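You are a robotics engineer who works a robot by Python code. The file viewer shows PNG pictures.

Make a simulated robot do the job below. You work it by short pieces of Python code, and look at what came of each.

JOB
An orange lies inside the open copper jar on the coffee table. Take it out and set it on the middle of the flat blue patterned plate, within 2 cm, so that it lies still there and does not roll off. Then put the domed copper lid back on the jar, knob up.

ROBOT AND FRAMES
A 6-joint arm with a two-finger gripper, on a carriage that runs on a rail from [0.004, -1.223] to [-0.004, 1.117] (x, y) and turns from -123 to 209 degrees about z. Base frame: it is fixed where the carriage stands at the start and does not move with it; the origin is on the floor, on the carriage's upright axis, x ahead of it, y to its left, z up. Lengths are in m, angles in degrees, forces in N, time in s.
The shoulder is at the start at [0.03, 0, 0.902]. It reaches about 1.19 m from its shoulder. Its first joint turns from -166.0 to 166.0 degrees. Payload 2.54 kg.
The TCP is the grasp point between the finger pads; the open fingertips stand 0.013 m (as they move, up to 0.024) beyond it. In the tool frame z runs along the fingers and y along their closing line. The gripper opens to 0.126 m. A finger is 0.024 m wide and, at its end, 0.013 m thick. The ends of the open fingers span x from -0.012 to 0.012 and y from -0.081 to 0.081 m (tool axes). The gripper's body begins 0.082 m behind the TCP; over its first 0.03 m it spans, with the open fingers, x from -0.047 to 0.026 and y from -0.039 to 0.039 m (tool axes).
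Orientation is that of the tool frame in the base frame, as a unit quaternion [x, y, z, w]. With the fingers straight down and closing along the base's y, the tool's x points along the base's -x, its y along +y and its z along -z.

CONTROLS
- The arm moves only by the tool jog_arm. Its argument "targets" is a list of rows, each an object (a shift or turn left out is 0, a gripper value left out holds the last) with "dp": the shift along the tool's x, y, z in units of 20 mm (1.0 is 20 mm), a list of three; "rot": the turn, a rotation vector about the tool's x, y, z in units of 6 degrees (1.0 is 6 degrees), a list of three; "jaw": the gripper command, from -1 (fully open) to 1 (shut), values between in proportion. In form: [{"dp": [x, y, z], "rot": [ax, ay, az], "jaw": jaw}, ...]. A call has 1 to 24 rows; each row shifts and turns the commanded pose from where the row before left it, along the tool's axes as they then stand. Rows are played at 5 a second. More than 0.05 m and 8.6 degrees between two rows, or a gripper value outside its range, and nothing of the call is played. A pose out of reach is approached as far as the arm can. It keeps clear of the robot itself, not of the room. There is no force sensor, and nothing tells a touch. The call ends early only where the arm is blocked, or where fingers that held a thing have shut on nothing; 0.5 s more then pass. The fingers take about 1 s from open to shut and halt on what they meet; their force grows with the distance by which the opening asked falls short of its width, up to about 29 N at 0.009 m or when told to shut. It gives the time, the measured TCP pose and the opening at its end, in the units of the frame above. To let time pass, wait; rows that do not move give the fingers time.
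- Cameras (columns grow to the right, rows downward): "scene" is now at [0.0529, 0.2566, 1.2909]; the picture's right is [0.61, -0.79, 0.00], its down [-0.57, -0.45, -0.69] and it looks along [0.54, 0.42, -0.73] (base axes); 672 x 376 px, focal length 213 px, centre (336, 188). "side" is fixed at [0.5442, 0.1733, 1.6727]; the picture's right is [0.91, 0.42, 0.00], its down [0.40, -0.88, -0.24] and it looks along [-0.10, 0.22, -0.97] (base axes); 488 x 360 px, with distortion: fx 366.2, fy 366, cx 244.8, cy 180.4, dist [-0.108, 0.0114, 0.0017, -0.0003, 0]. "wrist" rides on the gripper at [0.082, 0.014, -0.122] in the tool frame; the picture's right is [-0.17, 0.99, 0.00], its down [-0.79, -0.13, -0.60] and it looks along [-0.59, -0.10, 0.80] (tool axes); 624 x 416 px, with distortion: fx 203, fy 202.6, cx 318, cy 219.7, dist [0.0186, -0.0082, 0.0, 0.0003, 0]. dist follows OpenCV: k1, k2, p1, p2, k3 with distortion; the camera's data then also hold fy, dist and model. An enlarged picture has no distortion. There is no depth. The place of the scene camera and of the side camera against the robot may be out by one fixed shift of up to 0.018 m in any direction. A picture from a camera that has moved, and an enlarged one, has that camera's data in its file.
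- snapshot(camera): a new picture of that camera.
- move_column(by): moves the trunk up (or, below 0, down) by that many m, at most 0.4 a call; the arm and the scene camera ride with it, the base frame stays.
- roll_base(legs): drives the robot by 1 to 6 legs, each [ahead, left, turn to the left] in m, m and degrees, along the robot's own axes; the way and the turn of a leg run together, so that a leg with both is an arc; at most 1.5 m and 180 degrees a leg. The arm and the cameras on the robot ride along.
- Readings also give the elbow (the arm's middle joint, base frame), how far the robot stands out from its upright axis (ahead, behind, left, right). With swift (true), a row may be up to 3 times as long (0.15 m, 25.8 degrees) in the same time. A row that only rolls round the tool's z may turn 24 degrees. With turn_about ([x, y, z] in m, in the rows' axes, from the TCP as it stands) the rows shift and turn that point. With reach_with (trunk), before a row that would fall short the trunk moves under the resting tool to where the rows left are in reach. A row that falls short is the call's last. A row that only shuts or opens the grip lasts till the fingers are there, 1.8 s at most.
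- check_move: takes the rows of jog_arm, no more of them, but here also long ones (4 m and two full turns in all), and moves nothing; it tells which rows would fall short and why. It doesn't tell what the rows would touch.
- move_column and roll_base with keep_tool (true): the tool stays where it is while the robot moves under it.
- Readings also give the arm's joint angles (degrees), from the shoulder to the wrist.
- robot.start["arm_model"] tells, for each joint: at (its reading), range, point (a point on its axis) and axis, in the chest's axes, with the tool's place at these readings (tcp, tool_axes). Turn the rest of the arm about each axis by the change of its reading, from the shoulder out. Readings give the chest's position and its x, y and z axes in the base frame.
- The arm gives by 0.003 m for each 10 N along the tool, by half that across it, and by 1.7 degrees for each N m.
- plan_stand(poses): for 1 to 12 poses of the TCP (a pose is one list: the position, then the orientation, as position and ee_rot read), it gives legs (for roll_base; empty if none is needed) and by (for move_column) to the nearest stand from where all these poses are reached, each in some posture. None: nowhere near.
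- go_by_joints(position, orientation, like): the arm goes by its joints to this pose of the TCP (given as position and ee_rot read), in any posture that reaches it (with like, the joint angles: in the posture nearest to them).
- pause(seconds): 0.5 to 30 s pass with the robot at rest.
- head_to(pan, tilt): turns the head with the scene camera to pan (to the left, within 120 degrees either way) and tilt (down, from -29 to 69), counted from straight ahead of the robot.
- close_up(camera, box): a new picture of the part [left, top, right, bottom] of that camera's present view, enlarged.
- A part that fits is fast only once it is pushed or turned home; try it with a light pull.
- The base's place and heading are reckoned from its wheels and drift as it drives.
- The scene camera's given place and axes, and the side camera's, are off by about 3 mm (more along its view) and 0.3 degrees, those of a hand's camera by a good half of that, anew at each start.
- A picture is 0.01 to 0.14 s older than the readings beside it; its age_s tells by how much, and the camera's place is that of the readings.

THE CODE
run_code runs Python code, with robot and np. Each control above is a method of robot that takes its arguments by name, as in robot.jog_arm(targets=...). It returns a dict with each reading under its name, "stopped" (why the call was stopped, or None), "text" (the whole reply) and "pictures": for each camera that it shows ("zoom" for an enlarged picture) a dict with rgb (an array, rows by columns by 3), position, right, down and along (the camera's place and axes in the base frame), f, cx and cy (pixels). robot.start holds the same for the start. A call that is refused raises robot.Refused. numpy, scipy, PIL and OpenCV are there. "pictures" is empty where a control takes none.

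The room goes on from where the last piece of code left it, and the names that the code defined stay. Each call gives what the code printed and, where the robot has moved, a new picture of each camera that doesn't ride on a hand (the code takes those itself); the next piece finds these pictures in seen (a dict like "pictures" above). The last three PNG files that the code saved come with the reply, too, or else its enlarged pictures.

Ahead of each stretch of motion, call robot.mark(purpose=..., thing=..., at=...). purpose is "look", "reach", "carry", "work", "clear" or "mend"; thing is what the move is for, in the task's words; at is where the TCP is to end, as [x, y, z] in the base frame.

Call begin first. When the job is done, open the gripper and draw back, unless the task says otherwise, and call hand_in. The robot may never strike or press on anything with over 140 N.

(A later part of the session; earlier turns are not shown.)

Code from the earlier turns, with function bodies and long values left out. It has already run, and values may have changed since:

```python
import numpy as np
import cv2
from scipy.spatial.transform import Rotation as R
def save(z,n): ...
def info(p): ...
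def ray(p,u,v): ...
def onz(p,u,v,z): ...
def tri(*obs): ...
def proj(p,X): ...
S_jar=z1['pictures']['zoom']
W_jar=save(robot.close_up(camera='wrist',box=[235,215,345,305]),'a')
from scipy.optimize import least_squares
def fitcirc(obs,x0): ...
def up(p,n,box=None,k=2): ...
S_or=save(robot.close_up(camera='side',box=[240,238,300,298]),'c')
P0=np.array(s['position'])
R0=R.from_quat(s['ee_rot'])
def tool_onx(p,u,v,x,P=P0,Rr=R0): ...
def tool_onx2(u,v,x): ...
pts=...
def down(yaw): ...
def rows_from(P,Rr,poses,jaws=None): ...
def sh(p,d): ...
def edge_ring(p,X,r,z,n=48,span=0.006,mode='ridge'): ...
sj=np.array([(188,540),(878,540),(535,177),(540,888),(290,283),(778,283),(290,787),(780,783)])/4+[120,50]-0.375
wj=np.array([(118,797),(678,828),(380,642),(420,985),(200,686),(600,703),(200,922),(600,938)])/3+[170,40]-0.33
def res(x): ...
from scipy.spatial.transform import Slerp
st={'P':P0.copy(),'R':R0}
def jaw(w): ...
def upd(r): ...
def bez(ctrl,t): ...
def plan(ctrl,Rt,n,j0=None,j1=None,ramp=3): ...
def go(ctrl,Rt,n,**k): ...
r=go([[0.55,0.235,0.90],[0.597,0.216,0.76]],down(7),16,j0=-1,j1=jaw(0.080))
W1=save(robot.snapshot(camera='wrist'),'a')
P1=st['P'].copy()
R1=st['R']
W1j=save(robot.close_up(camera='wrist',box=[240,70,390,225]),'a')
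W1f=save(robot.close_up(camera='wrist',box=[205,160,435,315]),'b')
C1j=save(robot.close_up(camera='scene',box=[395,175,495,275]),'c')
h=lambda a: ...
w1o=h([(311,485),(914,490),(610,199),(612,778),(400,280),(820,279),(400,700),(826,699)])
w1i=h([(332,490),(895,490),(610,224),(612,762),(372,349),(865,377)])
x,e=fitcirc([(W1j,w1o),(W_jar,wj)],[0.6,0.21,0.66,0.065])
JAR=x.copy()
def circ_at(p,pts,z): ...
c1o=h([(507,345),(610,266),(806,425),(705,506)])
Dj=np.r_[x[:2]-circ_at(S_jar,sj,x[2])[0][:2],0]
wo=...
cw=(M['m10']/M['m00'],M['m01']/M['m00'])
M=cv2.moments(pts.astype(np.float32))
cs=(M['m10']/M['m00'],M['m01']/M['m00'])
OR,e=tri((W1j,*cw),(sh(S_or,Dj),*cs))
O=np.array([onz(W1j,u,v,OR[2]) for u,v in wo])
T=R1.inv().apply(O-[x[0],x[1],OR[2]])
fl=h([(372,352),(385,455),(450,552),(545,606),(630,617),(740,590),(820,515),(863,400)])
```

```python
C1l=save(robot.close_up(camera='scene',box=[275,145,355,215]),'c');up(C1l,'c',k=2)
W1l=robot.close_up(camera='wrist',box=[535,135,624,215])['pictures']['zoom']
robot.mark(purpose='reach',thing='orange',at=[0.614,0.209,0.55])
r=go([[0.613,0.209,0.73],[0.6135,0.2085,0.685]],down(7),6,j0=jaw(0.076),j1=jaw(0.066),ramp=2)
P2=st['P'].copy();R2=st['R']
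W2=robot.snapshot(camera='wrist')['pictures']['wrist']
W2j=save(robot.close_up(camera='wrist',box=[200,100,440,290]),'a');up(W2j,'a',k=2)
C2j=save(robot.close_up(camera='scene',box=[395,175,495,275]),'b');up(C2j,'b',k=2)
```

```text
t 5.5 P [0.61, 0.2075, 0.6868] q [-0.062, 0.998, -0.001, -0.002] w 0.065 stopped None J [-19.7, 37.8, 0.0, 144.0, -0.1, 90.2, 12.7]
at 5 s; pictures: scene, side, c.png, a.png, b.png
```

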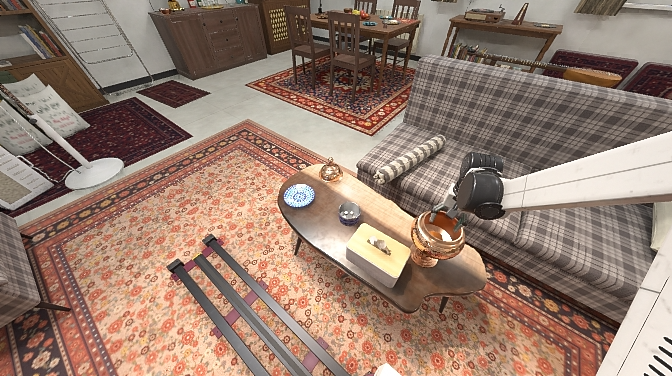

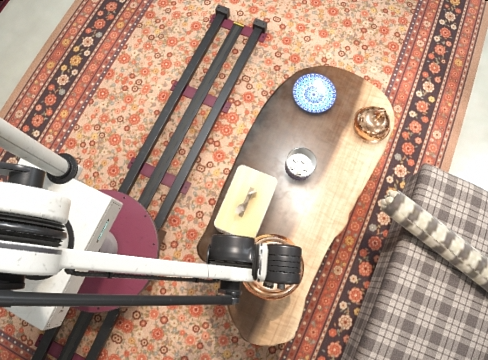

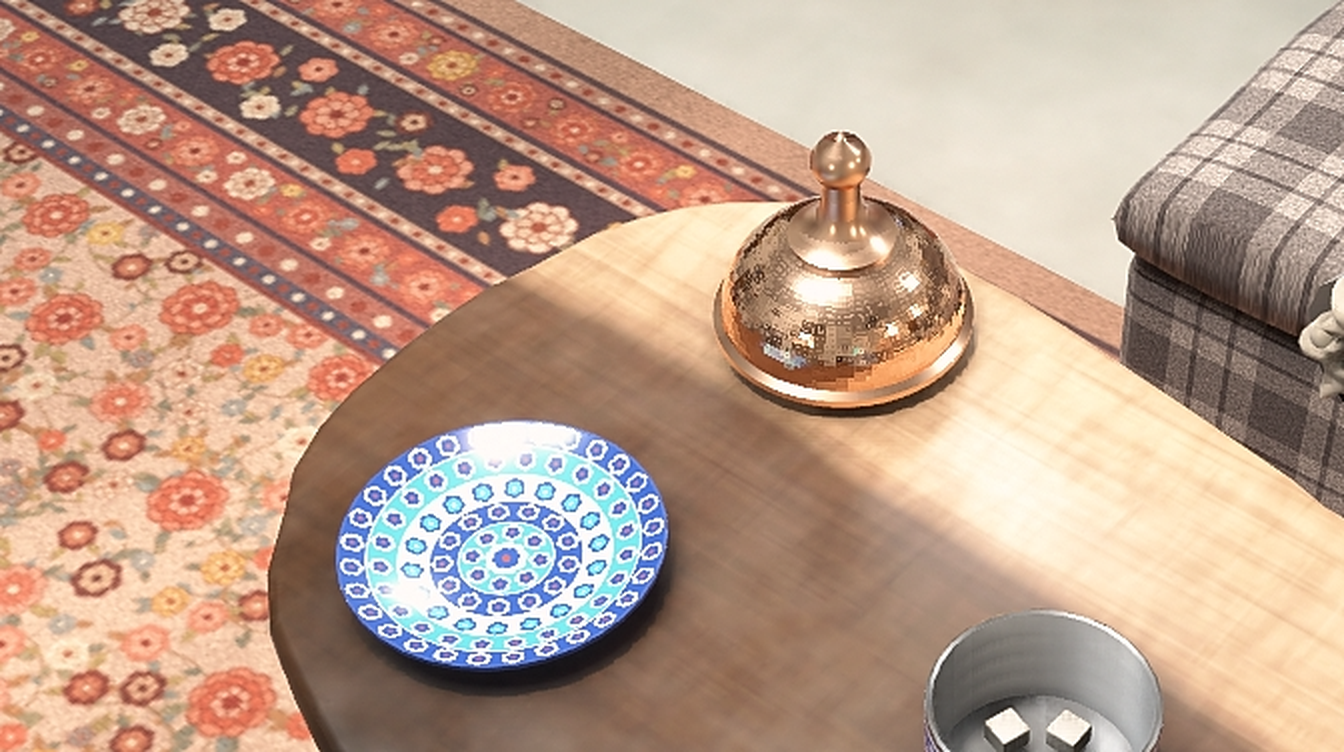

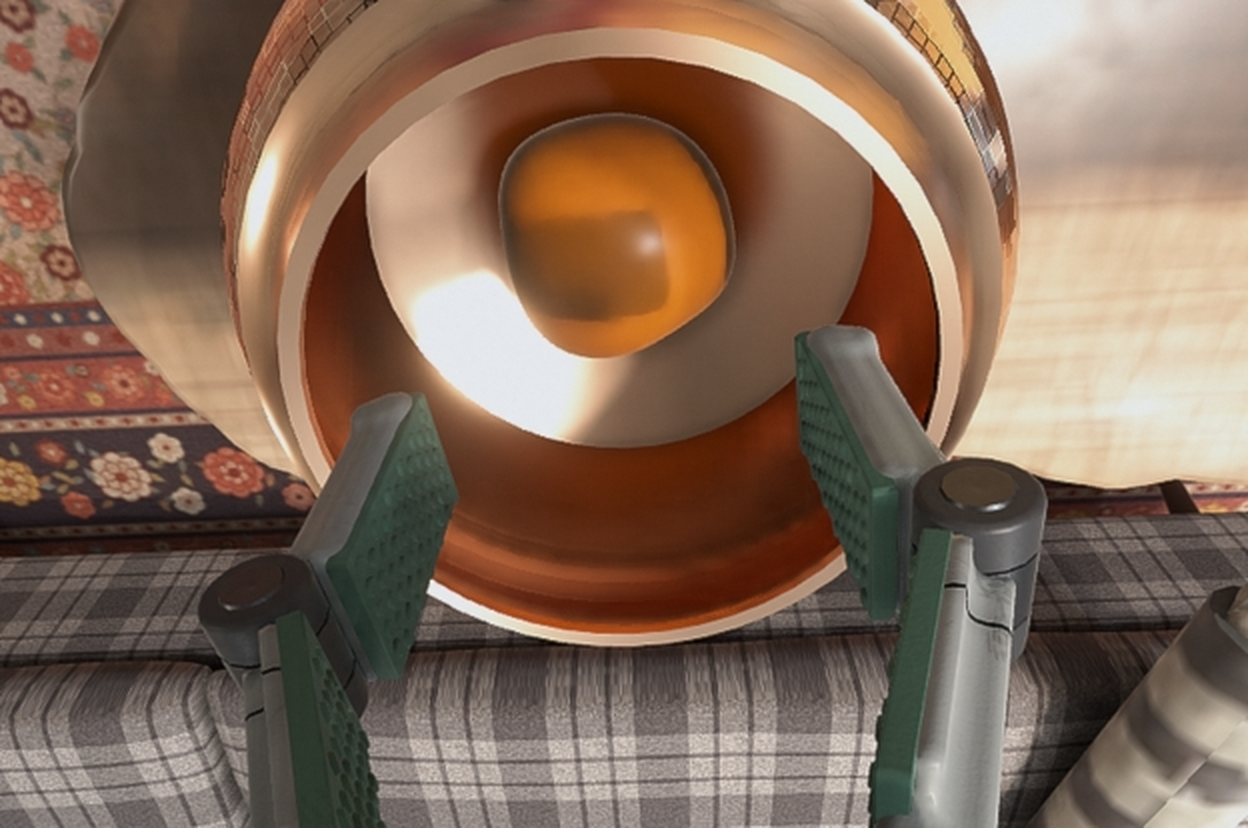

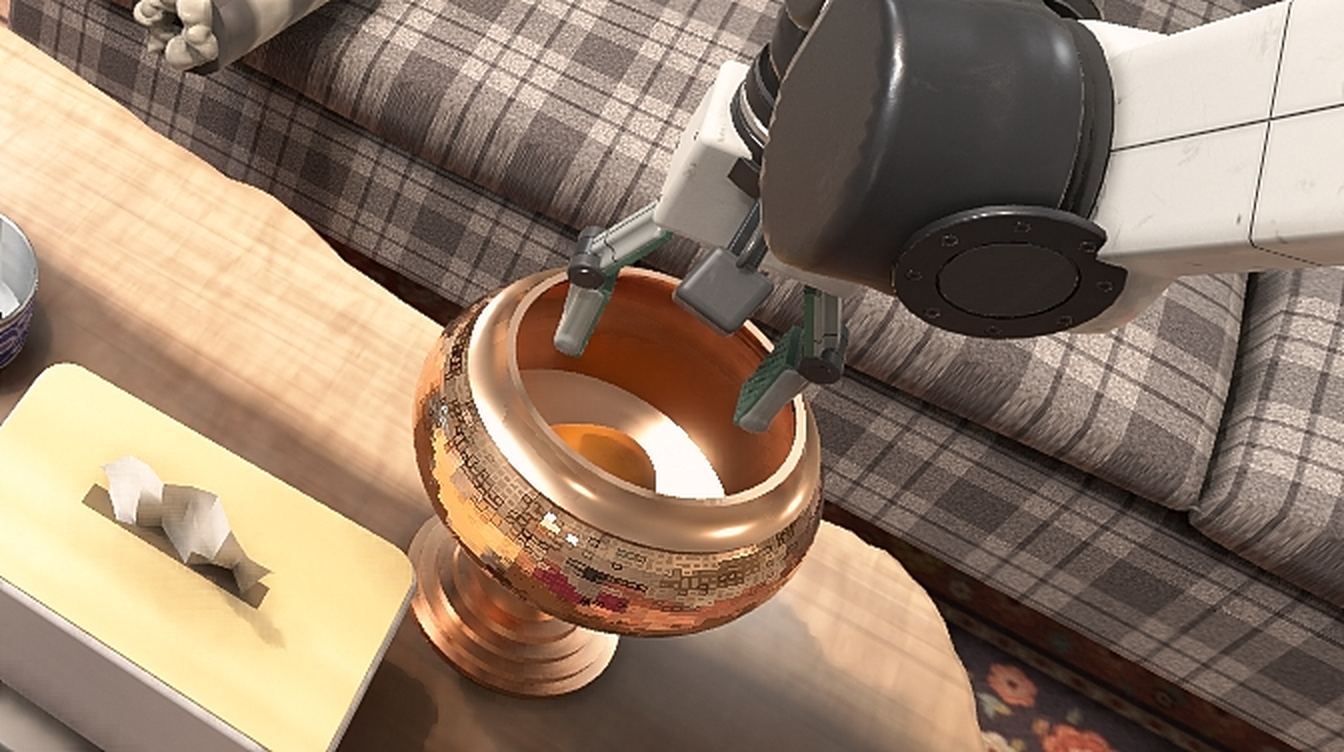

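```python
sn=robot.snapshot(camera='wrist');print(sn['text']);print(info(W2j))
w2o=h([(277,335),(963,335),(615,28),(620,646),(380,118),(850,105),(430,594),(843,568)])
w2i=h([(301,340),(941,340),(615,57),(620,633),(366,172),(871,168),(432,579),(839,554)])
print('outer12',fitcirc([(W1j,w1o),(W2j,w2o)],JAR))
print('inner12',fitcirc([(W1j,w1i),(W2j,w2i)],JAR))
print('outer012',fitcirc([(W1j,w1o),(W2j,w2o),(W_jar,wj)],JAR))
for z in (0.648,0.651,0.654):print(z,circ_at(W2j,w2o,z),circ_at(W2j,w2i,z))
wo2=h([(499,200),(506,162),(535,132),(575,117),(620,113),(665,124),(705,157),(727,200),(735,245),(726,285),(690,322),(645,350),(605,358),(565,350),(530,320),(508,270)])
M=cv2.moments(wo2.astype(np.float32));cw2=(M['m10']/M['m00'],M['m01']/M['m00'])
print(tri((W2j,*cw2),(sh(S_or,Dj),*cs)),tri((W2j,*cw2),(W1j,*cw)))
def sph(obs,x0):
    def res(x):
        return [np.linalg.norm(np.cross(x[:3]-o,d))-x[3] for p,pp in obs for o,d in [ray(p,u,v) for u,v in pp]]
    o=least_squares(res,x0);return o.x.round(4),np.abs(o.fun).max().round(4)
print(sph([(W1j,wo),(W2j,wo2),(sh(S_or,Dj),pts)],[*OR,0.033]))
print(sph([(W1j,wo),(W2j,wo2)],[*OR,0.033]))
Dc=np.array([0.6143-0.6183,0.2092-0.2168,0])
print(sph([(W1j,wo),(W2j,wo2),(sh(S_or,Dj),pts),(sh(C1j,Dc),h([(560,425),(590,423),(620,431),(645,450),(655,475)]*3))],[*OR,0.033]))
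for nm,uv in dict(padtipR=(806,335),padtipL=(415,395),padbaseR=(871,492),padbaseL=(343,568),knR=(980,488),knL=(252,583),knoutR=(1046,497),knoutL=(199,604)).items():
    print(nm,tool_onx(W2j,*h(uv),0.012,P2,R2).round(4))
```

```text
taken
{'position': array([0.5273, 0.2121, 0.8073]), 'right': array([ 0.0428,  0.9991, -0.0026]), 'down': array([ 0.8033, -0.0329,  0.5947]), 'along': array([ 0.594 , -0.0275, -0.804 ]), 'f': 443.2, 'cx': 307.7, 'cy': 260.3, 'age_s': 0.035}
outer12 (array([0.61490632, 0.20871876, 0.64977009, 0.0670963 ]), np.float64(0.0010126420863200286))
inner12 (array([0.61185864, 0.20907581, 0.6552026 , 0.0607428 ]), np.float64(0.0004383149863462013))
outer012 (array([0.61424771, 0.20923098, 0.65123337, 0.06629489]), np.float64(0.0019584637621224837))
0.648 (array([0.6157, 0.2086, 0.0679]), np.float64(0.0005)) (array([0.6158, 0.2087, 0.0637]), np.float64(0.0003))
0.651 (array([0.614 , 0.2086, 0.0667]), np.float64(0.0005)) (array([0.6141, 0.2088, 0.0625]), np.float64(0.0003))
0.654 (array([0.6124, 0.2087, 0.0654]), np.float64(0.0005)) (array([0.6124, 0.2088, 0.0613]), np.float64(0.0003))
(array([0.6148641 , 0.20762755, 0.54495592]), [np.float64(0.0006441388829657162), np.float64(0.000644138882965731)]) (array([0.61927458, 0.20687344, 0.53112395]), [np.float64(0.00015389042060746233), np.float64(0.00015389042060742845)])
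(array([0.6143, 0.2076, 0.5513, 0.034 ]), np.float64(0.0029))
(array([0.6113, 0.2075, 0.5604, 0.033 ]), np.float64(0.0026))
(array([0.6144, 0.2076, 0.551 , 0.034 ]), np.float64(0.0029))
padtipR [0.012  0.0359 0.0212]
padtipL [ 0.012  -0.0338  0.0211]
padbaseR [ 0.012   0.0362 -0.0261]
padbaseL [ 0.012  -0.0349 -0.0273]
knR [ 0.012   0.0492 -0.0283]
knL [ 0.012  -0.0478 -0.0279]
knoutR [ 0.012   0.0559 -0.0319]
knoutL [ 0.012  -0.0543 -0.031 ]
at 5 s; pictures: none, as the robot has not moved
```

```python
def run(points,jaws=None,Rts=None):
    Rts=Rts or [st['R']]*len(points)
    r=robot.jog_arm(targets=rows_from(st['P'],st['R'],list(zip(points,Rts)),jaws));upd(r);return r
st['R']=down(7)
robot.mark(purpose='reach',thing='orange',at=[0.6135,0.2075,0.563])
zs=[0.678,0.662,0.642,0.622,0.606,0.594,0.584,0.575,0.568,0.564]
xs=[0.6115,0.613]+[0.6135]*8
js=[None]*5+[jaw(0.072),jaw(0.078),None,None,None]
r=run([[x,0.2075,z] for x,z in zip(xs,zs)],js)
P3=st['P'].copy();R3=st['R']
W3j=save(robot.close_up(camera='wrist',box=[200,110,440,300]),'a');up(W3j,'a',k=2)
C3j=save(robot.close_up(camera='scene',box=[395,175,495,275]),'b');up(C3j,'b',k=2)
```

```text
t 7.7 P [0.6137, 0.2084, 0.5645] q [-0.062, 0.998, 0.0, -0.002] w 0.0762 stopped None J [-19.7, 52.1, 0.0, 156.1, 0.0, 90.1, 12.6]
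at 8 s; pictures: scene, side, a.png, b.png
```

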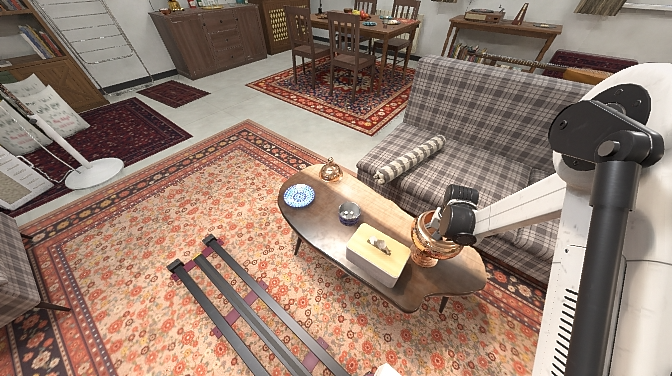

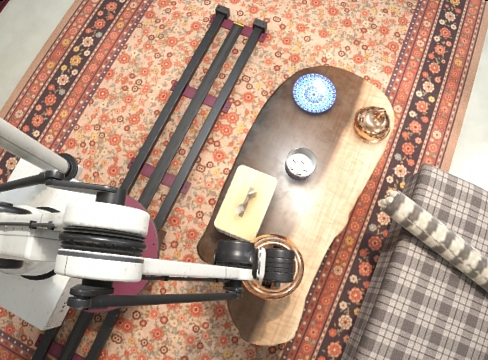

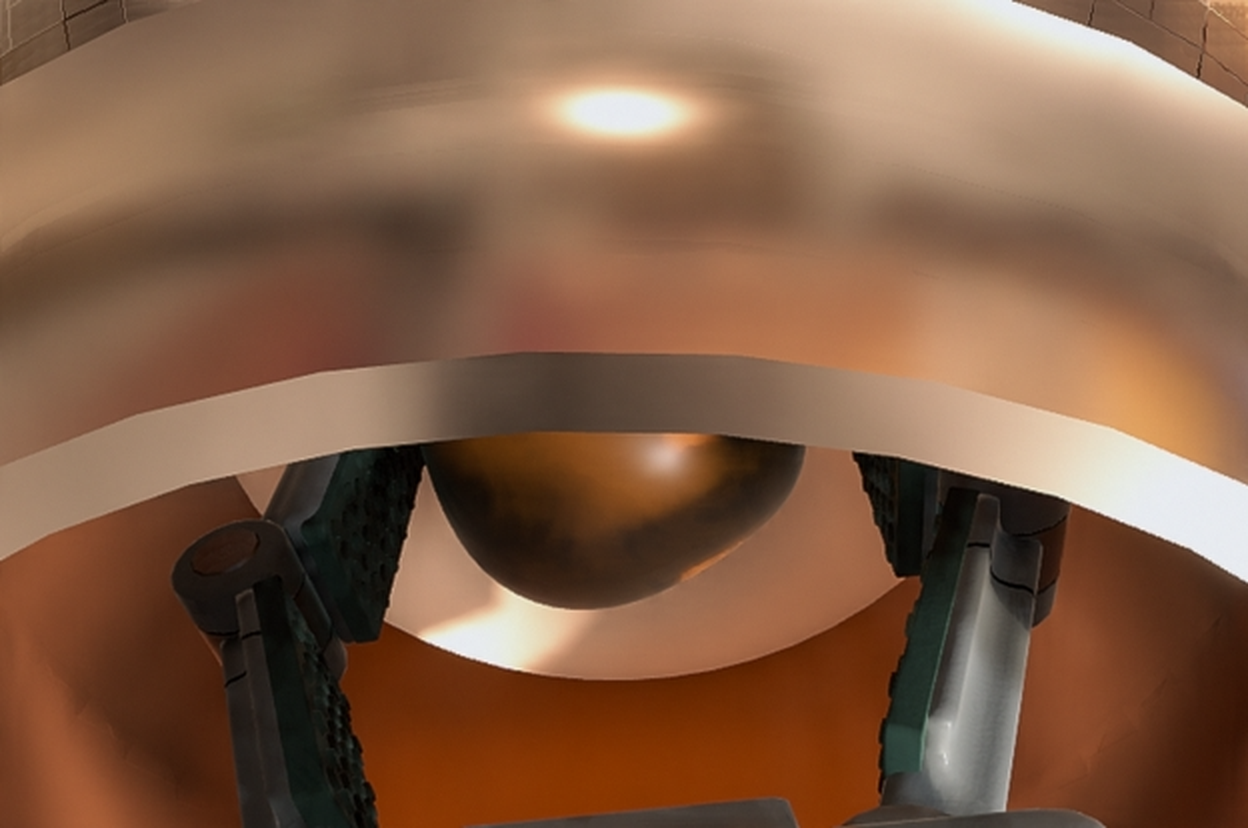

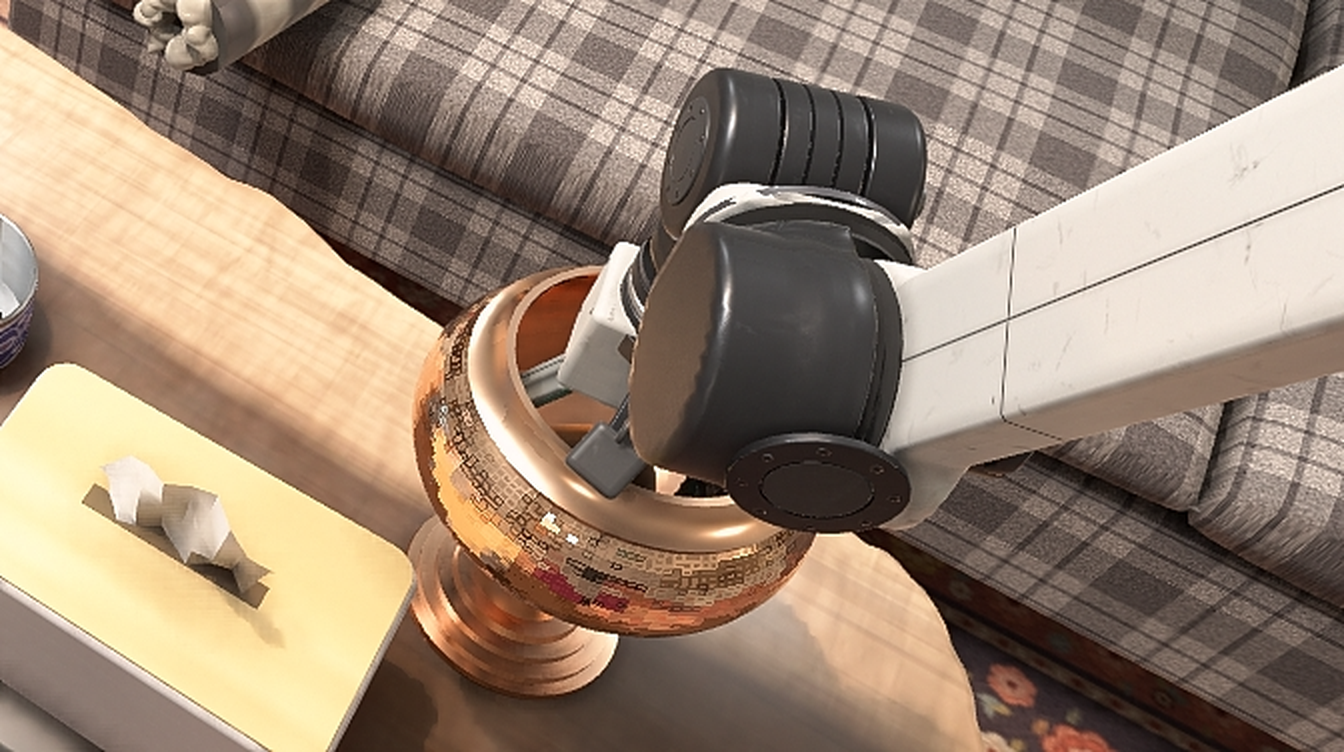

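```python
wo3=h([(425,455),(445,520),(480,570),(530,600),(585,609),(650,595),(720,562),(775,515),(804,460)])
print(sph([(W1j,wo),(W2j,wo2),(W3j,wo3),(sh(S_or,Dj),pts)],[*OR,0.033]))
print(sph([(W1j,wo),(W2j,wo2),(W3j,wo3)],[*OR,0.033]))
fl3=h([(385,622),(450,653),(530,673),(615,680),(700,673),(800,645),(905,580)])
fl2=h([(366,200),(390,305),(450,385),(540,435),(625,447),(720,430),(790,385),(850,300),(873,200)])
print(fitcirc([(W1j,fl),(W2j,fl2),(W3j,fl3)],[0.614,0.209,0.55,0.07]))
w3o=h([(0,466),(135,414),(320,373),(525,352),(735,355),(935,382),(1113,428),(1247,485)])
print(fitcirc([(W1j,w1o),(W2j,w2o),(W3j,w3o)],JAR))
```

```text
(array([0.6141, 0.2077, 0.5527, 0.0339]), np.float64(0.003))
(array([0.6132, 0.2076, 0.5545, 0.0336]), np.float64(0.0027))
(array([0.61337712, 0.20897701, 0.55262185, 0.0723686 ]), np.float64(0.0011417583582962604))
(array([0.61389567, 0.20881056, 0.65190319, 0.06631185]), np.float64(0.0012241726196819402))
at 8 s; pictures: none, as the robot has not moved
```

```python
st['R']=down(7)
robot.mark(purpose='reach',thing='orange',at=[0.6137,0.2078,0.5625])
p=st['P']+[0,-0.0006,-0.002]
r=run([p,p,p],[jaw(0.070),jaw(0.058),None])
W4j=save(robot.close_up(camera='wrist',box=[200,110,440,300]),'a');up(W4j,'a',k=2)
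```

```text
t 8.8 P [0.6148, 0.2083, 0.5614] q [-0.063, 0.998, -0.002, 0.002] w 0.0571 stopped None J [-19.7, 52.4, 0.0, 156.4, -0.2, 89.9, 12.6]
at 9 s; pictures: scene, side, a.png
```

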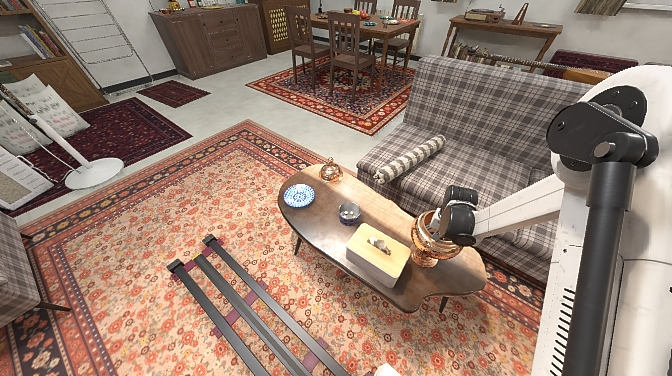

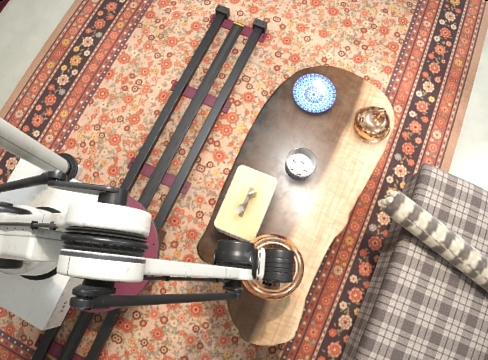

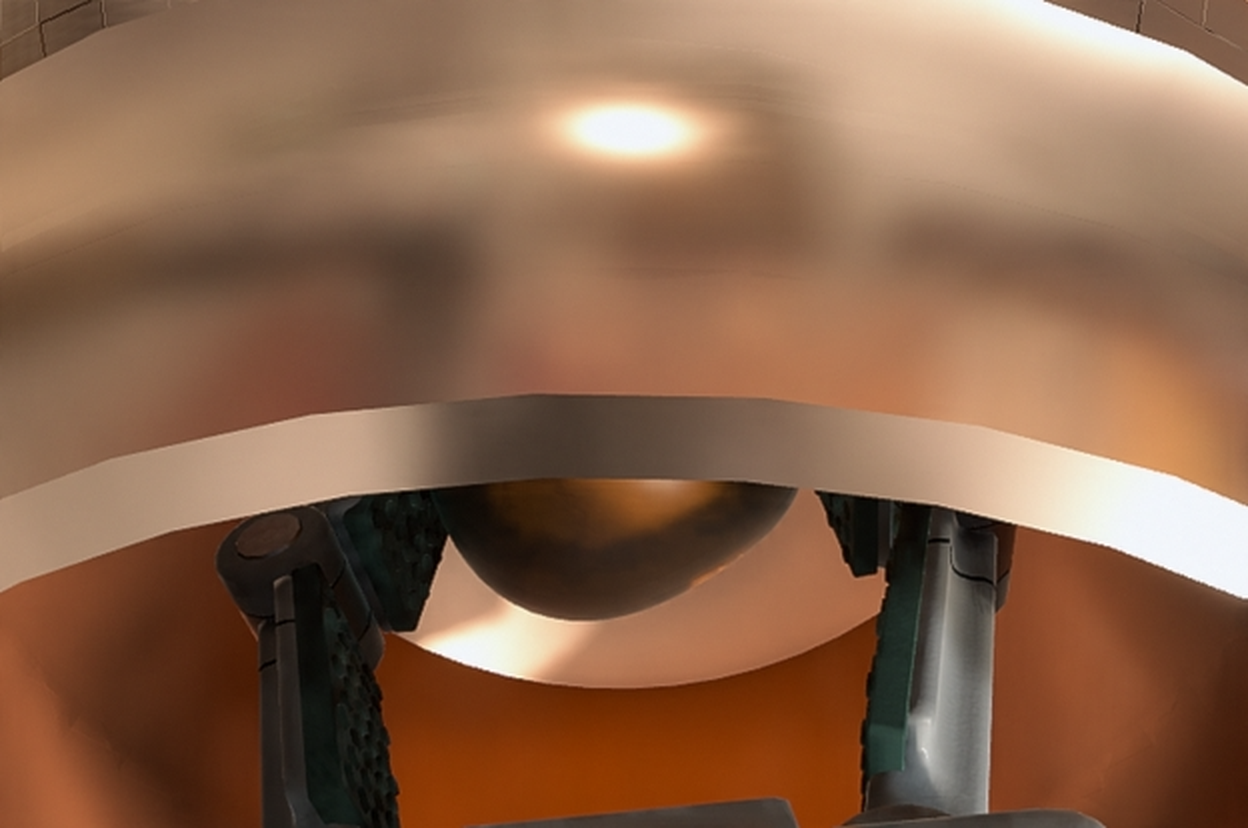

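```python
r=robot.jog_arm(targets=[{'jaw':jaw(0.049)}]);upd(r)
W4j=save(robot.close_up(camera='wrist',box=[200,110,440,300]),'a');up(W4j,'a',k=2)
```

```text
t 9.4 P [0.6149, 0.2082, 0.5615] q [-0.059, 0.998, -0.002, 0.001] w 0.0533 stopped None J [-19.7, 52.4, 0.0, 156.4, -0.3, 89.9, 13.1]
at 9 s; pictures: scene, side, a.png
```

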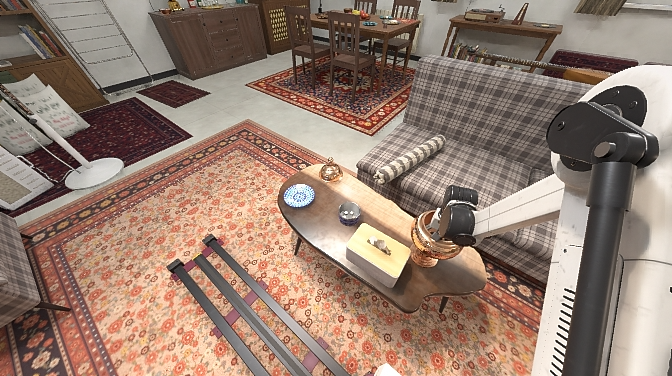

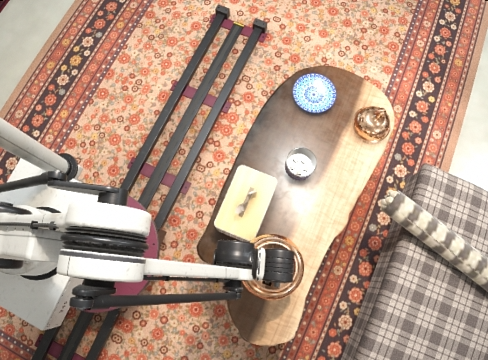

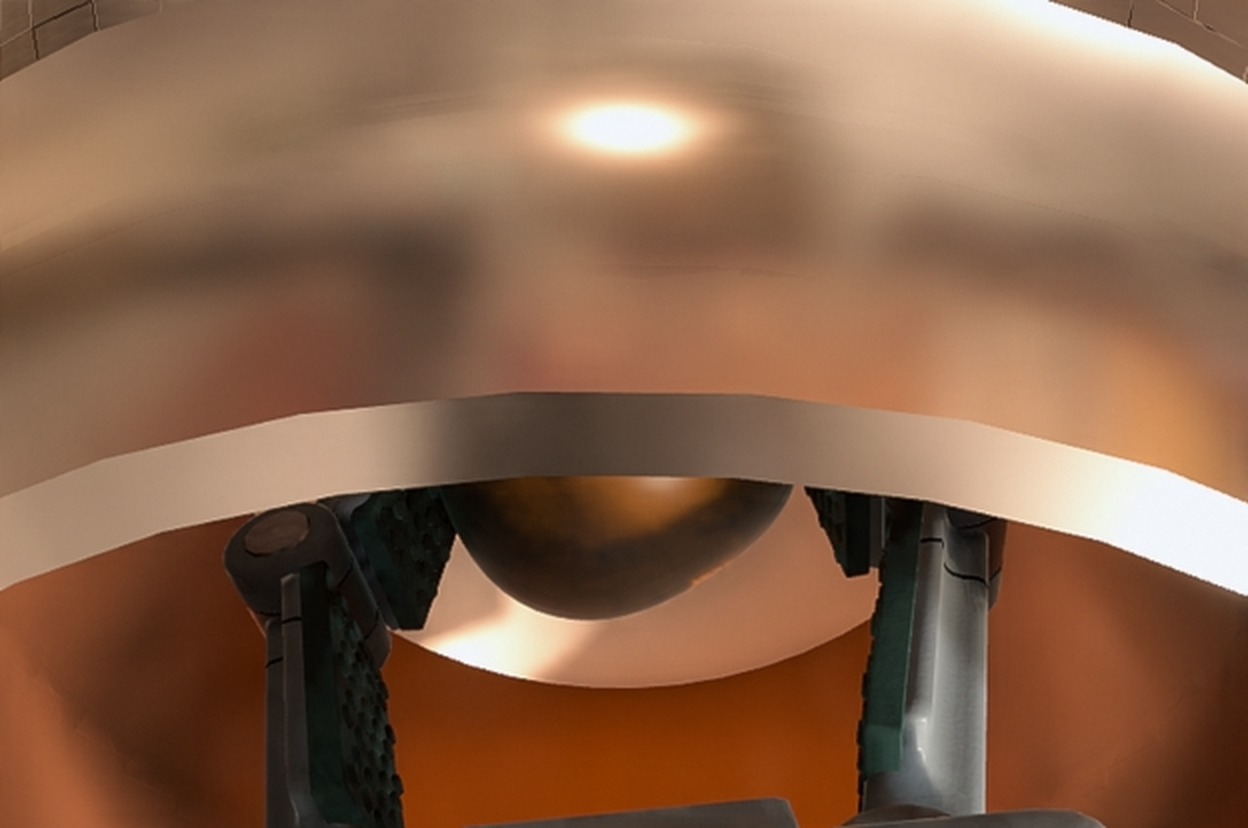

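```python
st['R']=down(7)
robot.mark(purpose='carry',thing='orange',at=[0.52,0.85,0.478])
zs=[0.567,0.579,0.596,0.616,0.638,0.662,0.688,0.712,0.728,0.735]
r=run([[0.6142,0.2080,z] for z in zs])
P5=st['P'].copy();R5=st['R']
W5j=save(robot.close_up(camera='wrist',box=[200,90,440,280]),'a');up(W5j,'a',k=2)
C5j=save(robot.close_up(camera='scene',box=[395,175,495,275]),'b');up(C5j,'b',k=2)
```

```text
t 11.5 P [0.6136, 0.2091, 0.7026] q [-0.057, 0.998, -0.001, 0.002] w 0.0471 stopped stopped in row 8: the held thing left the tool; the commanded pose is now the measured one J [-19.8, 36.1, 0.0, 141.7, -0.2, 89.9, 13.1]
at 11 s; pictures: scene, side, a.png, b.png
```

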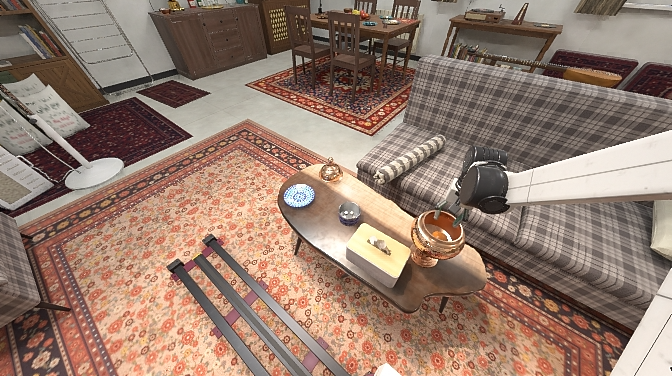

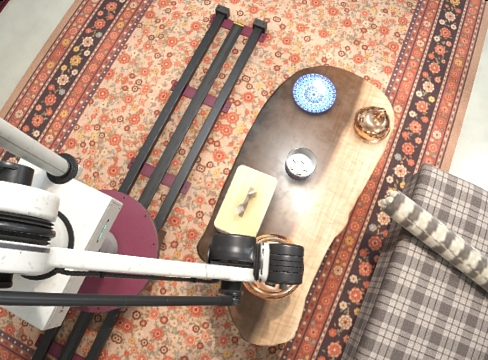

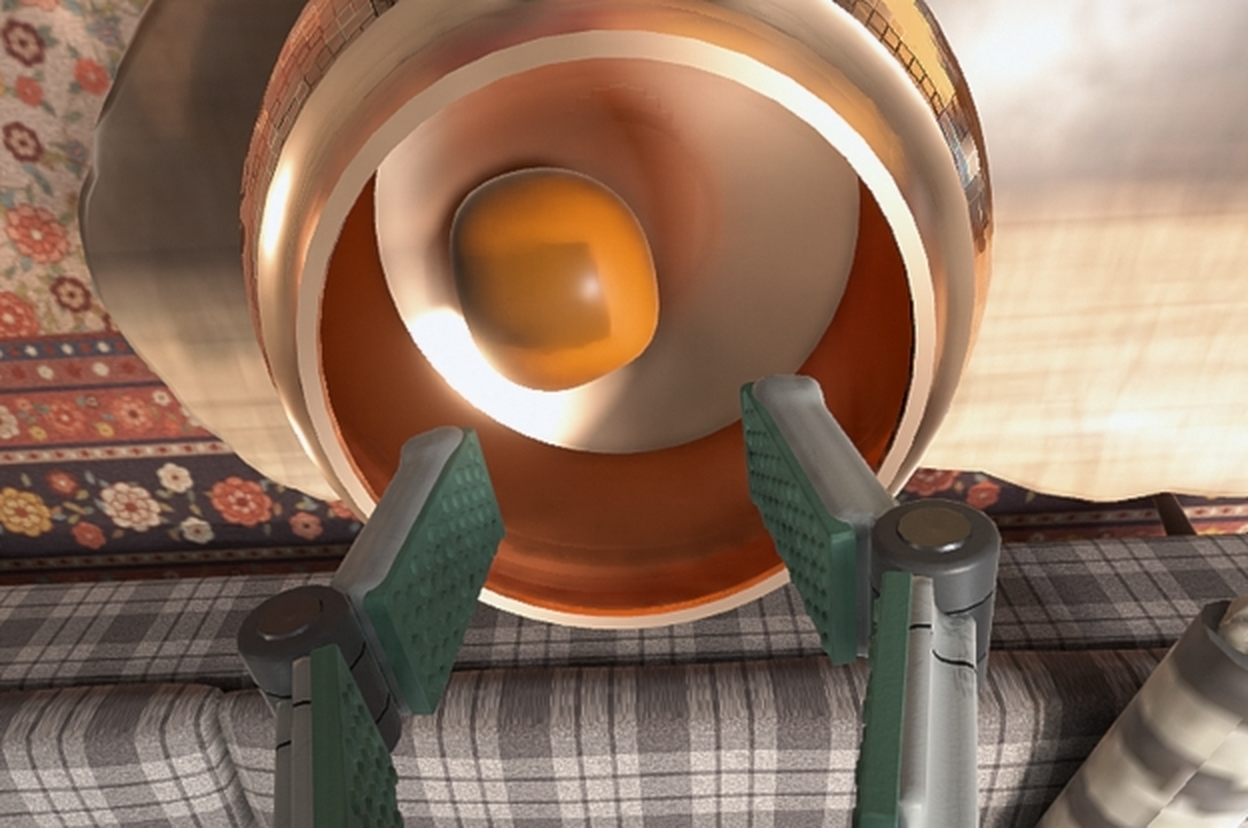

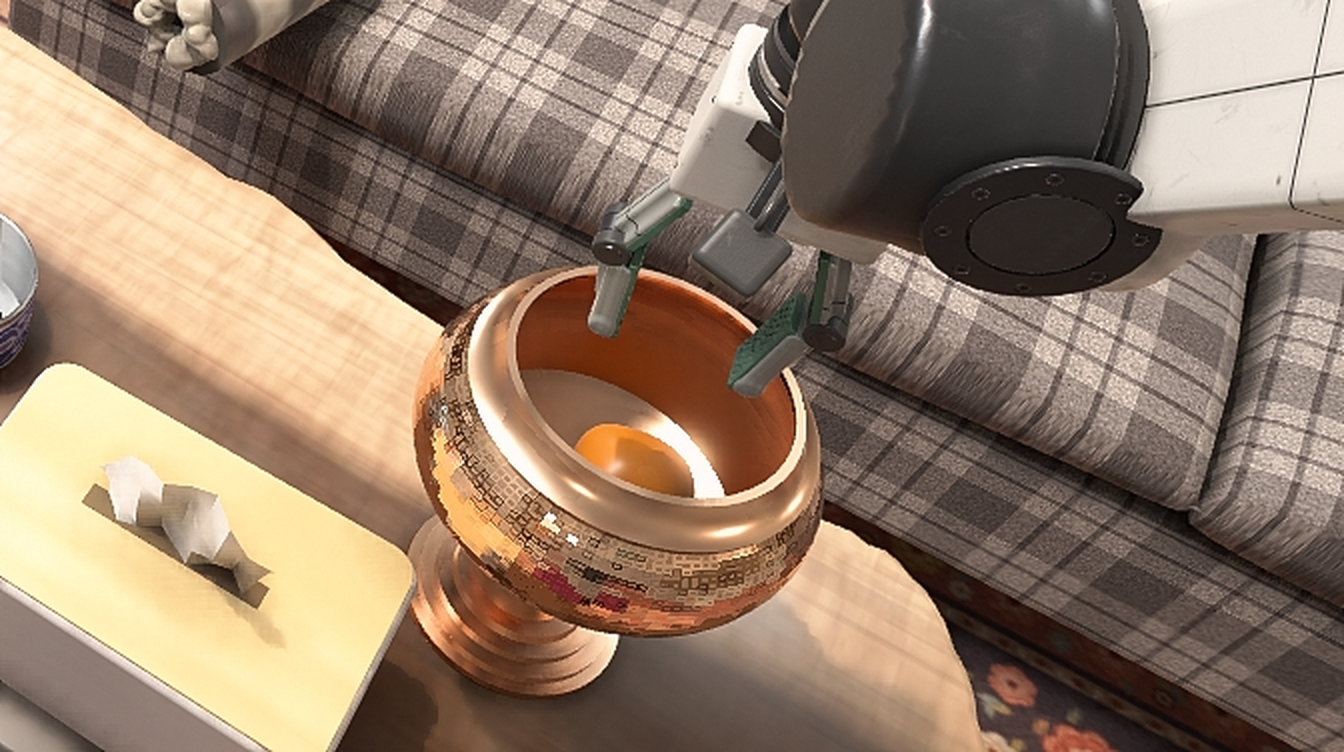

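```python
import time
W6j=save(robot.close_up(camera='wrist',box=[200,90,440,280]),'a');up(W6j,'a',k=2)
W6o=save(robot.close_up(camera='wrist',box=[255,100,385,205]),'c');up(W6o,'c',k=2)
C6j=save(robot.close_up(camera='scene',box=[410,200,470,250]),'b');up(C6j,'b',k=2)
print(np.abs(W6j['rgb'].astype(int)-W5j['rgb']).mean())
for nm,uv in dict(padtipR=(752,385),padtipL=(472,430),padbaseR=(830,540),padbaseL=(379,604),padbaseRfar=(832,660),padbaseLfar=(432,710),padtipLfar=(504,530),knR=(935,524),knL=(289,618),knoutR=(999,535),knoutL=(238,640)).items():
    print(nm,tool_onx(W5j,*h(uv),-0.012 if 'far' in nm else 0.012,P5,R5).round(4))
```

```text
2.8932630372847763
padtipR [0.012  0.0255 0.0196]
padtipL [ 0.012  -0.0246  0.0186]
padbaseR [ 0.012   0.0297 -0.0283]
padbaseL [ 0.012  -0.0313 -0.0292]
padbaseRfar [-0.012   0.03   -0.0257]
padbaseLfar [-0.012  -0.0314 -0.0261]
padtipLfar [-0.012  -0.0249  0.0216]
knR [ 0.012   0.0432 -0.0279]
knL [ 0.012  -0.044  -0.0297]
knoutR [ 0.012   0.0499 -0.0319]
knoutL [ 0.012  -0.0502 -0.033 ]
at 11 s; pictures: a.png, c.png, b.png
```

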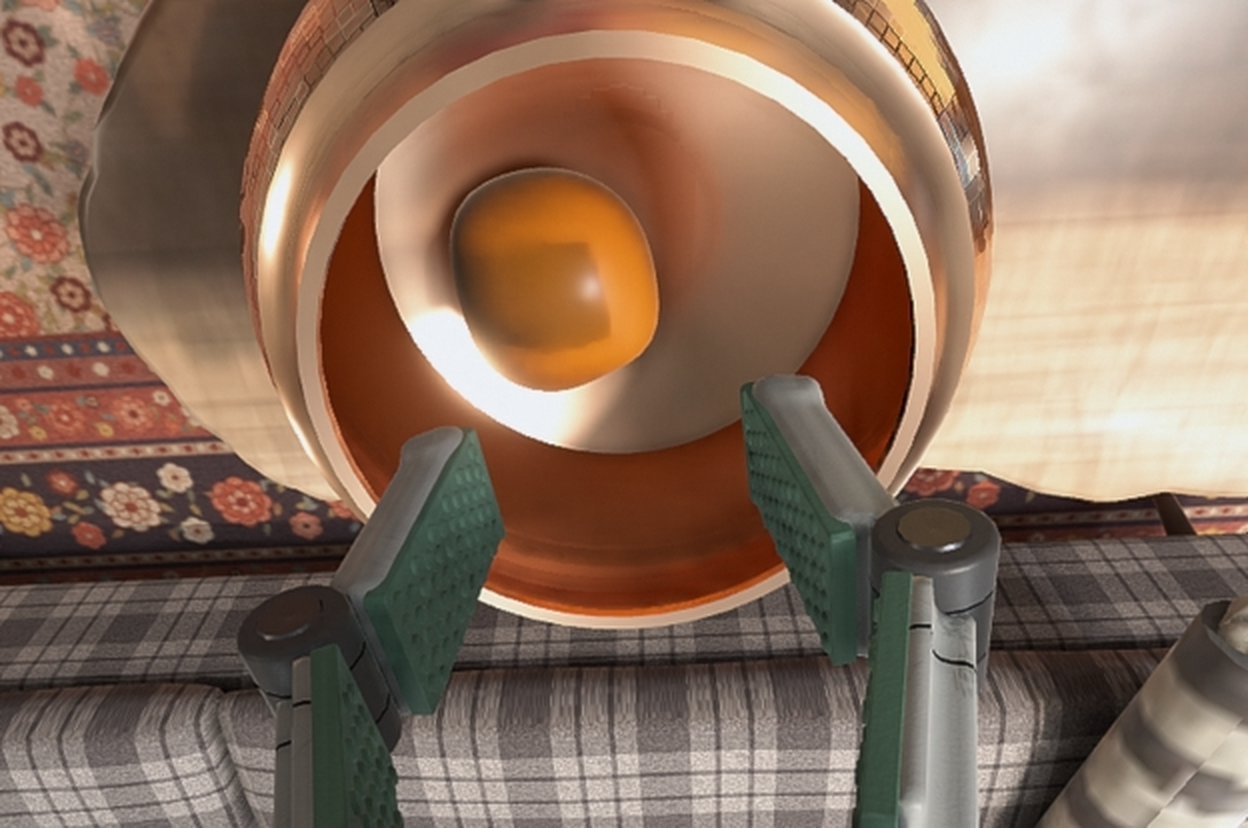

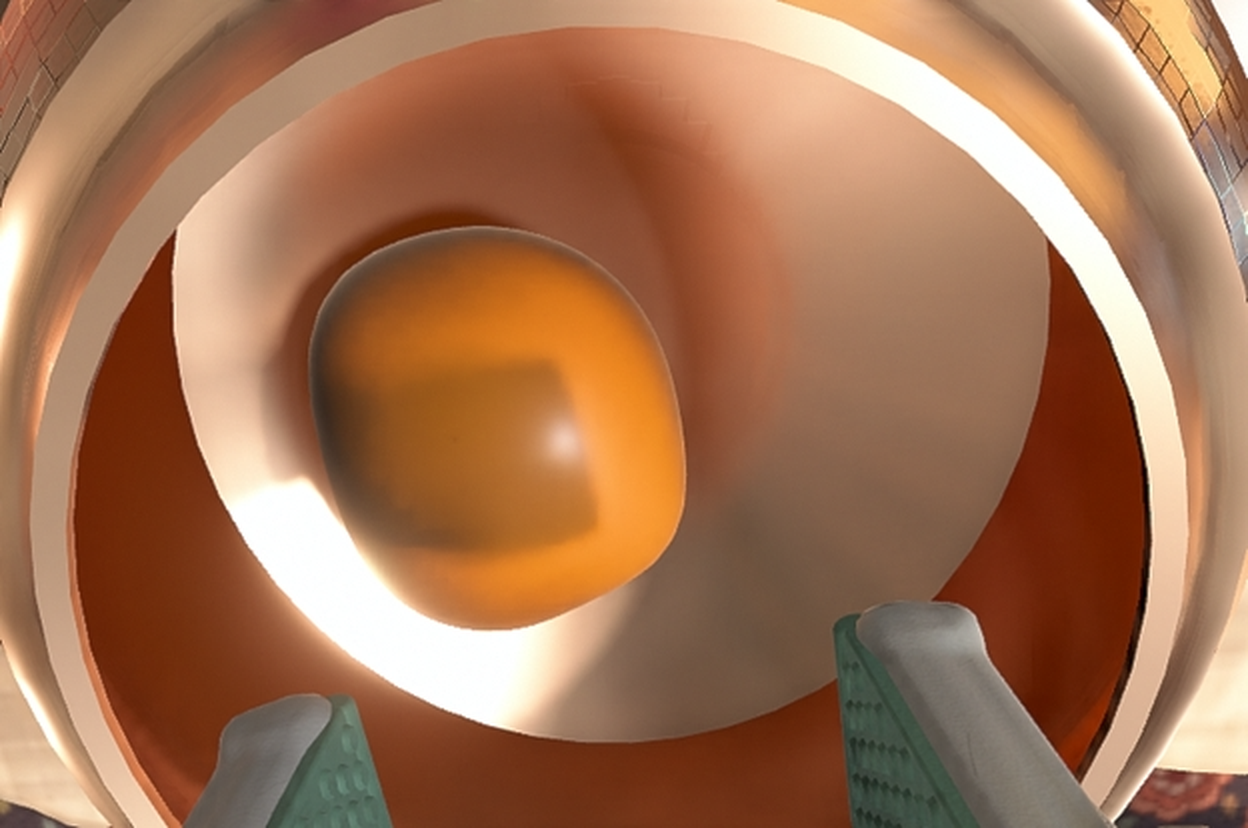

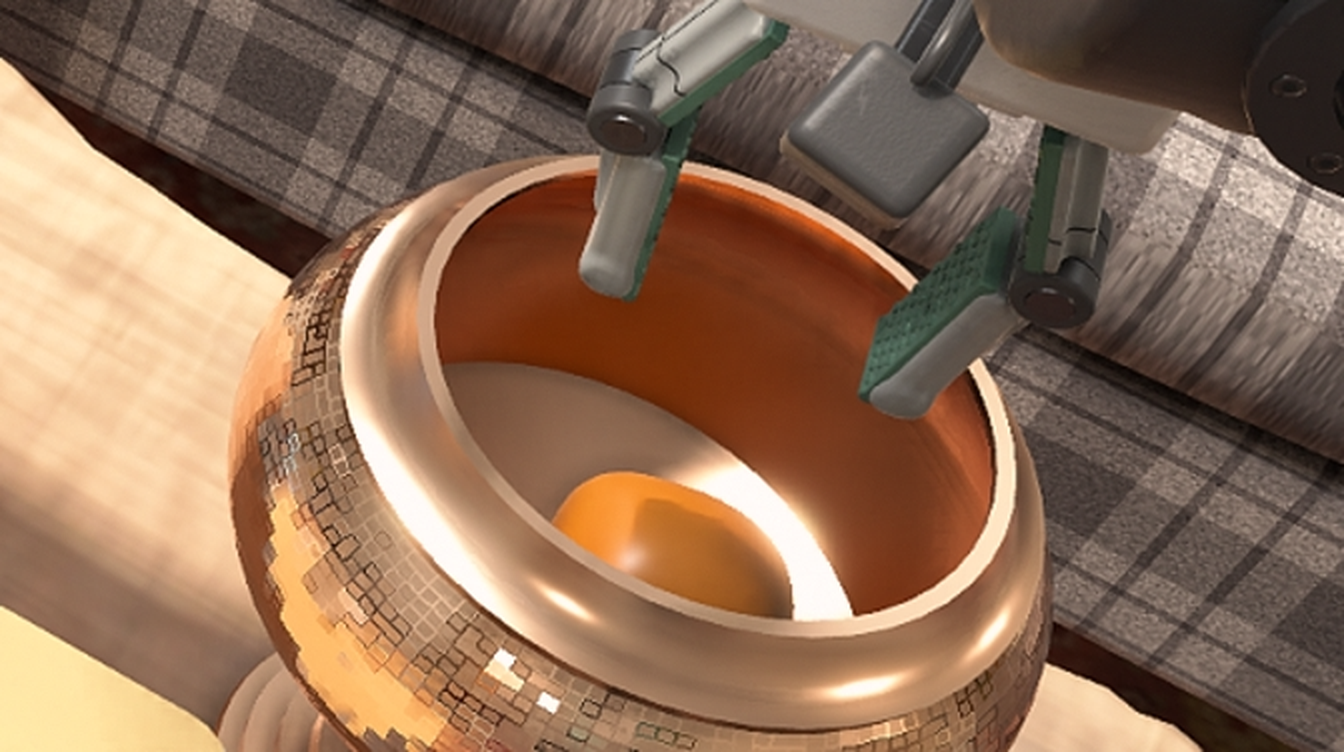

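```python
wo6=h([(308,365),(316,315),(340,274),(385,245),(435,230),(480,226),(540,236),(600,267),(645,318),(673,385),(686,470),(681,525),(655,566),(600,598),(540,622),(485,630),(430,620),(385,582),(345,525),(320,450)])
co6=h([(553,522),(575,490),(600,474),(630,471),(680,484),(730,508),(765,538),(787,575),(792,612)])
print(sph([(W6o,wo6),(sh(C6j,Dc),co6)],[*OR,0.033]))
print(sph([(W2j,wo2),(sh(C1j,Dc),h([(560,425),(590,423),(620,431),(645,450),(655,475)]*2))],[*OR,0.033]))
M=cv2.moments(wo6.astype(np.float32));cw6=(M['m10']/M['m00'],M['m01']/M['m00'])
for z in (0.54,0.55,0.56):
    O=np.array([onz(W6o,u,v,z) for u,v in wo6]);print(z,onz(W6o,*cw6,z).round(4),[(a,round(float(np.ptp(O@[np.cos(np.radians(a)),np.sin(np.radians(a)),0])),4)) for a in range(0,180,15)])
from scipy.interpolate import CubicSpline
def tangents(p,pp,closed=True,n=60):
    pp=np.array(pp,float)
    if closed: pp=np.vstack([pp,pp[:1]])
    t=np.r_[0,np.cumsum(np.linalg.norm(np.diff(pp,axis=0),axis=1))]
    cs_=CubicSpline(t,pp,bc_type='periodic' if closed else 'natural')
    out=[]
    for tt in np.linspace(0,t[-1],n+2)[1:-1]:
        a=cs_(tt);b=a+cs_(tt,1)
        o,d1=ray(p,*a);_,d2=ray(p,*b);nn=np.cross(d1,d2);nn/=np.linalg.norm(nn)
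        out.append((nn,o))
    return out
import itertools
EX=[e for e in itertools.product(range(5),repeat=3) if sum(e) in (3,4)]
fib=np.array([[np.sqrt(1-z*z)*np.cos(2.399963*i),np.sqrt(1-z*z)*np.sin(2.399963*i),z] for i,z in enumerate(np.linspace(-0.999,0.999,1500))])
from scipy.special import eval_legendre
def kern(A,B):
    c=np.clip(A@B.T,-1,1)
    return sum(v**2*eval_legendre(l,c) for l,v in enumerate([0.03,0.05,0.0012,0.0012,0.0007,0.0003,0.0002]))
def gp(obs,c0):
    N=[];H=[]
    for nn,o in obs:
        hh=nn@(o-c0)
        if hh<0: nn=-nn;hh=-hh
        N.append(nn);H.append(hh)
    N=np.array(N);al=np.linalg.solve(kern(N,N)+np.eye(len(N))*0.001**2,H)
    f=lambda n:(kern(np.atleast_2d(n/np.linalg.norm(n)),N)@al)[0]*np.linalg.norm(n)
    def pt(n):
        n=np.array(n,float);return c0+np.array([(f(n+1e-3*e)-f(n-1e-3*e))/2e-3 for e in np.eye(3)])
    return pt
obs=tangents(sh(S_or,Dj),pts)+tangents(W1j,wo)+tangents(W2j,wo2)+tangents(W3j,wo3,False,30)+tangents(sh(C1j,Dc),h([(560,425),(590,423),(620,431),(645,450),(655,475)]),False,15)
pt=gp(obs,np.array([0.614,0.208,0.55]))
d=np.array([np.cos(np.radians(97)),np.sin(np.radians(97)),0])
print(pt(d).round(4),pt(-d).round(4),pt([0,0,1]).round(4),pt([0,0,-1]).round(4))
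pt6=gp(tangents(W6o,wo6)+tangents(sh(C6j,Dc),co6,False,30),np.array([0.628,0.19,0.55]))
print(pt6(d).round(4),pt6(-d).round(4),pt6([0,0,1]).round(4),pt6([0,0,-1]).round(4))
for nm,uv in dict(padbaseRfar=(847,576),padbaseLfar=(424,628),knL=(277,531)).items():
    print(nm,tool_onx(W4j,*h(uv),-0.012 if 'far' in nm else 0.012,np.array([0.6149, 0.2082, 0.5615]),R.from_quat([-0.059, 0.998, -0.002, 0.001])).round(4))
```

```text
(array([0.6236, 0.1897, 0.5537, 0.0326]), np.float64(0.0032))
(array([0.6139, 0.207 , 0.5516, 0.034 ]), np.float64(0.0023))
0.54 [0.6271 0.1874 0.54  ] [(0, 0.073), (15, 0.0727), (30, 0.0735), (45, 0.0754), (60, 0.0738), (75, 0.0706), (90, 0.0659), (105, 0.0653), (120, 0.0673), (135, 0.0701), (150, 0.0726), (165, 0.0729)]
0.55 [0.6237 0.1883 0.55  ] [(0, 0.0705), (15, 0.0702), (30, 0.0709), (45, 0.0727), (60, 0.0712), (75, 0.0682), (90, 0.0636), (105, 0.063), (120, 0.0649), (135, 0.0677), (150, 0.0701), (165, 0.0703)]
0.56 [0.6203 0.1892 0.56  ] [(0, 0.0679), (15, 0.0676), (30, 0.0683), (45, 0.0701), (60, 0.0687), (75, 0.0657), (90, 0.0613), (105, 0.0607), (120, 0.0626), (135, 0.0652), (150, 0.0675), (165, 0.0678)]
[0.6133 0.2419 0.5555] [0.6176 0.1764 0.5546] [0.6145 0.2057 0.5889] [0.6136 0.207  0.5196]
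[0.6248 0.2206 0.5548] [0.627  0.1576 0.5481] [0.6231 0.1939 0.5833] [0.6246 0.1901 0.518 ]
padbaseRfar [-0.012   0.0337 -0.024 ]
padbaseLfar [-0.012  -0.032  -0.0242]
knL [ 0.012  -0.0459 -0.0259]
at 11 s; pictures: none, as the robot has not moved
```

```python
P4=np.array([0.6149, 0.2082, 0.5615]);R4=R.from_quat([-0.059, 0.998, -0.002, 0.001])
for uv in [(847,576),(826,530),(806,488),(424,628),(440,585),(455,537)]: print(tool_onx(W4j,*h(uv),-0.012,P4,R4).round(4))
print()
for uv in [(896,575),(873,510),(853,455),(381,638),(403,555),(424,465)]: print(tool_onx(W3j,*h(uv),-0.012,P3,R3).round(4))
def gam(p,g=0.5):
    q=dict(p);q['rgb']=(255*(p['rgb']/255.)**g).astype(np.uint8);return q
up(gam(W4j),'a',(90,220,530,400),3)
up(gam(W3j),'b',(80,200,550,380),3)
print(st['r']['text'])
```

```text
[-0.012   0.0337 -0.024 ]
[-0.012   0.0326 -0.0131]
[-0.012   0.0314 -0.0018]
[-0.012  -0.032  -0.0242]
[-0.012  -0.031  -0.0147]
[-0.012  -0.0302 -0.0026]

[-0.012   0.0411 -0.0252]
[-0.012   0.0412 -0.01  ]
[-0.012   0.0413  0.0053]
[-0.012  -0.038  -0.0254]
[-0.012  -0.0383 -0.006 ]
[-0.012  -0.0393  0.0208]
time_s: 11.5
position: [0.6136, 0.2091, 0.7026]
ee_rot: [-0.057, 0.998, -0.001, 0.002]
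grip_width: 0.0471
joint angles: [-19.8, 36.1, 0.0, 141.7, -0.2, 89.9, 13.1]
elbow: [0.2775, 0.0901, 1.2636]
joints allow a turn about the tool's z of: [160.0, -180.0]
trunk travel left (down, up): [-0.123, 0.367]
robot x, y, heading: [-0.0034, 0.0006, -0.1]
stands out: [0.662, 0.238, 1.348, 1.453]
chest position: [-0.0001, -0.0003, 0.9028]
chest axes: [[1.0, 0.0, -0.0001], [0.0, 1.0, 0.0], [0.0001, 0.0, 1.0]]
head pan, tilt: [37.8, 46.6]
stopped in row 8: the held thing left the tool; the commanded pose is now the measured one
at 11 s; pictures: a.png, b.png
```

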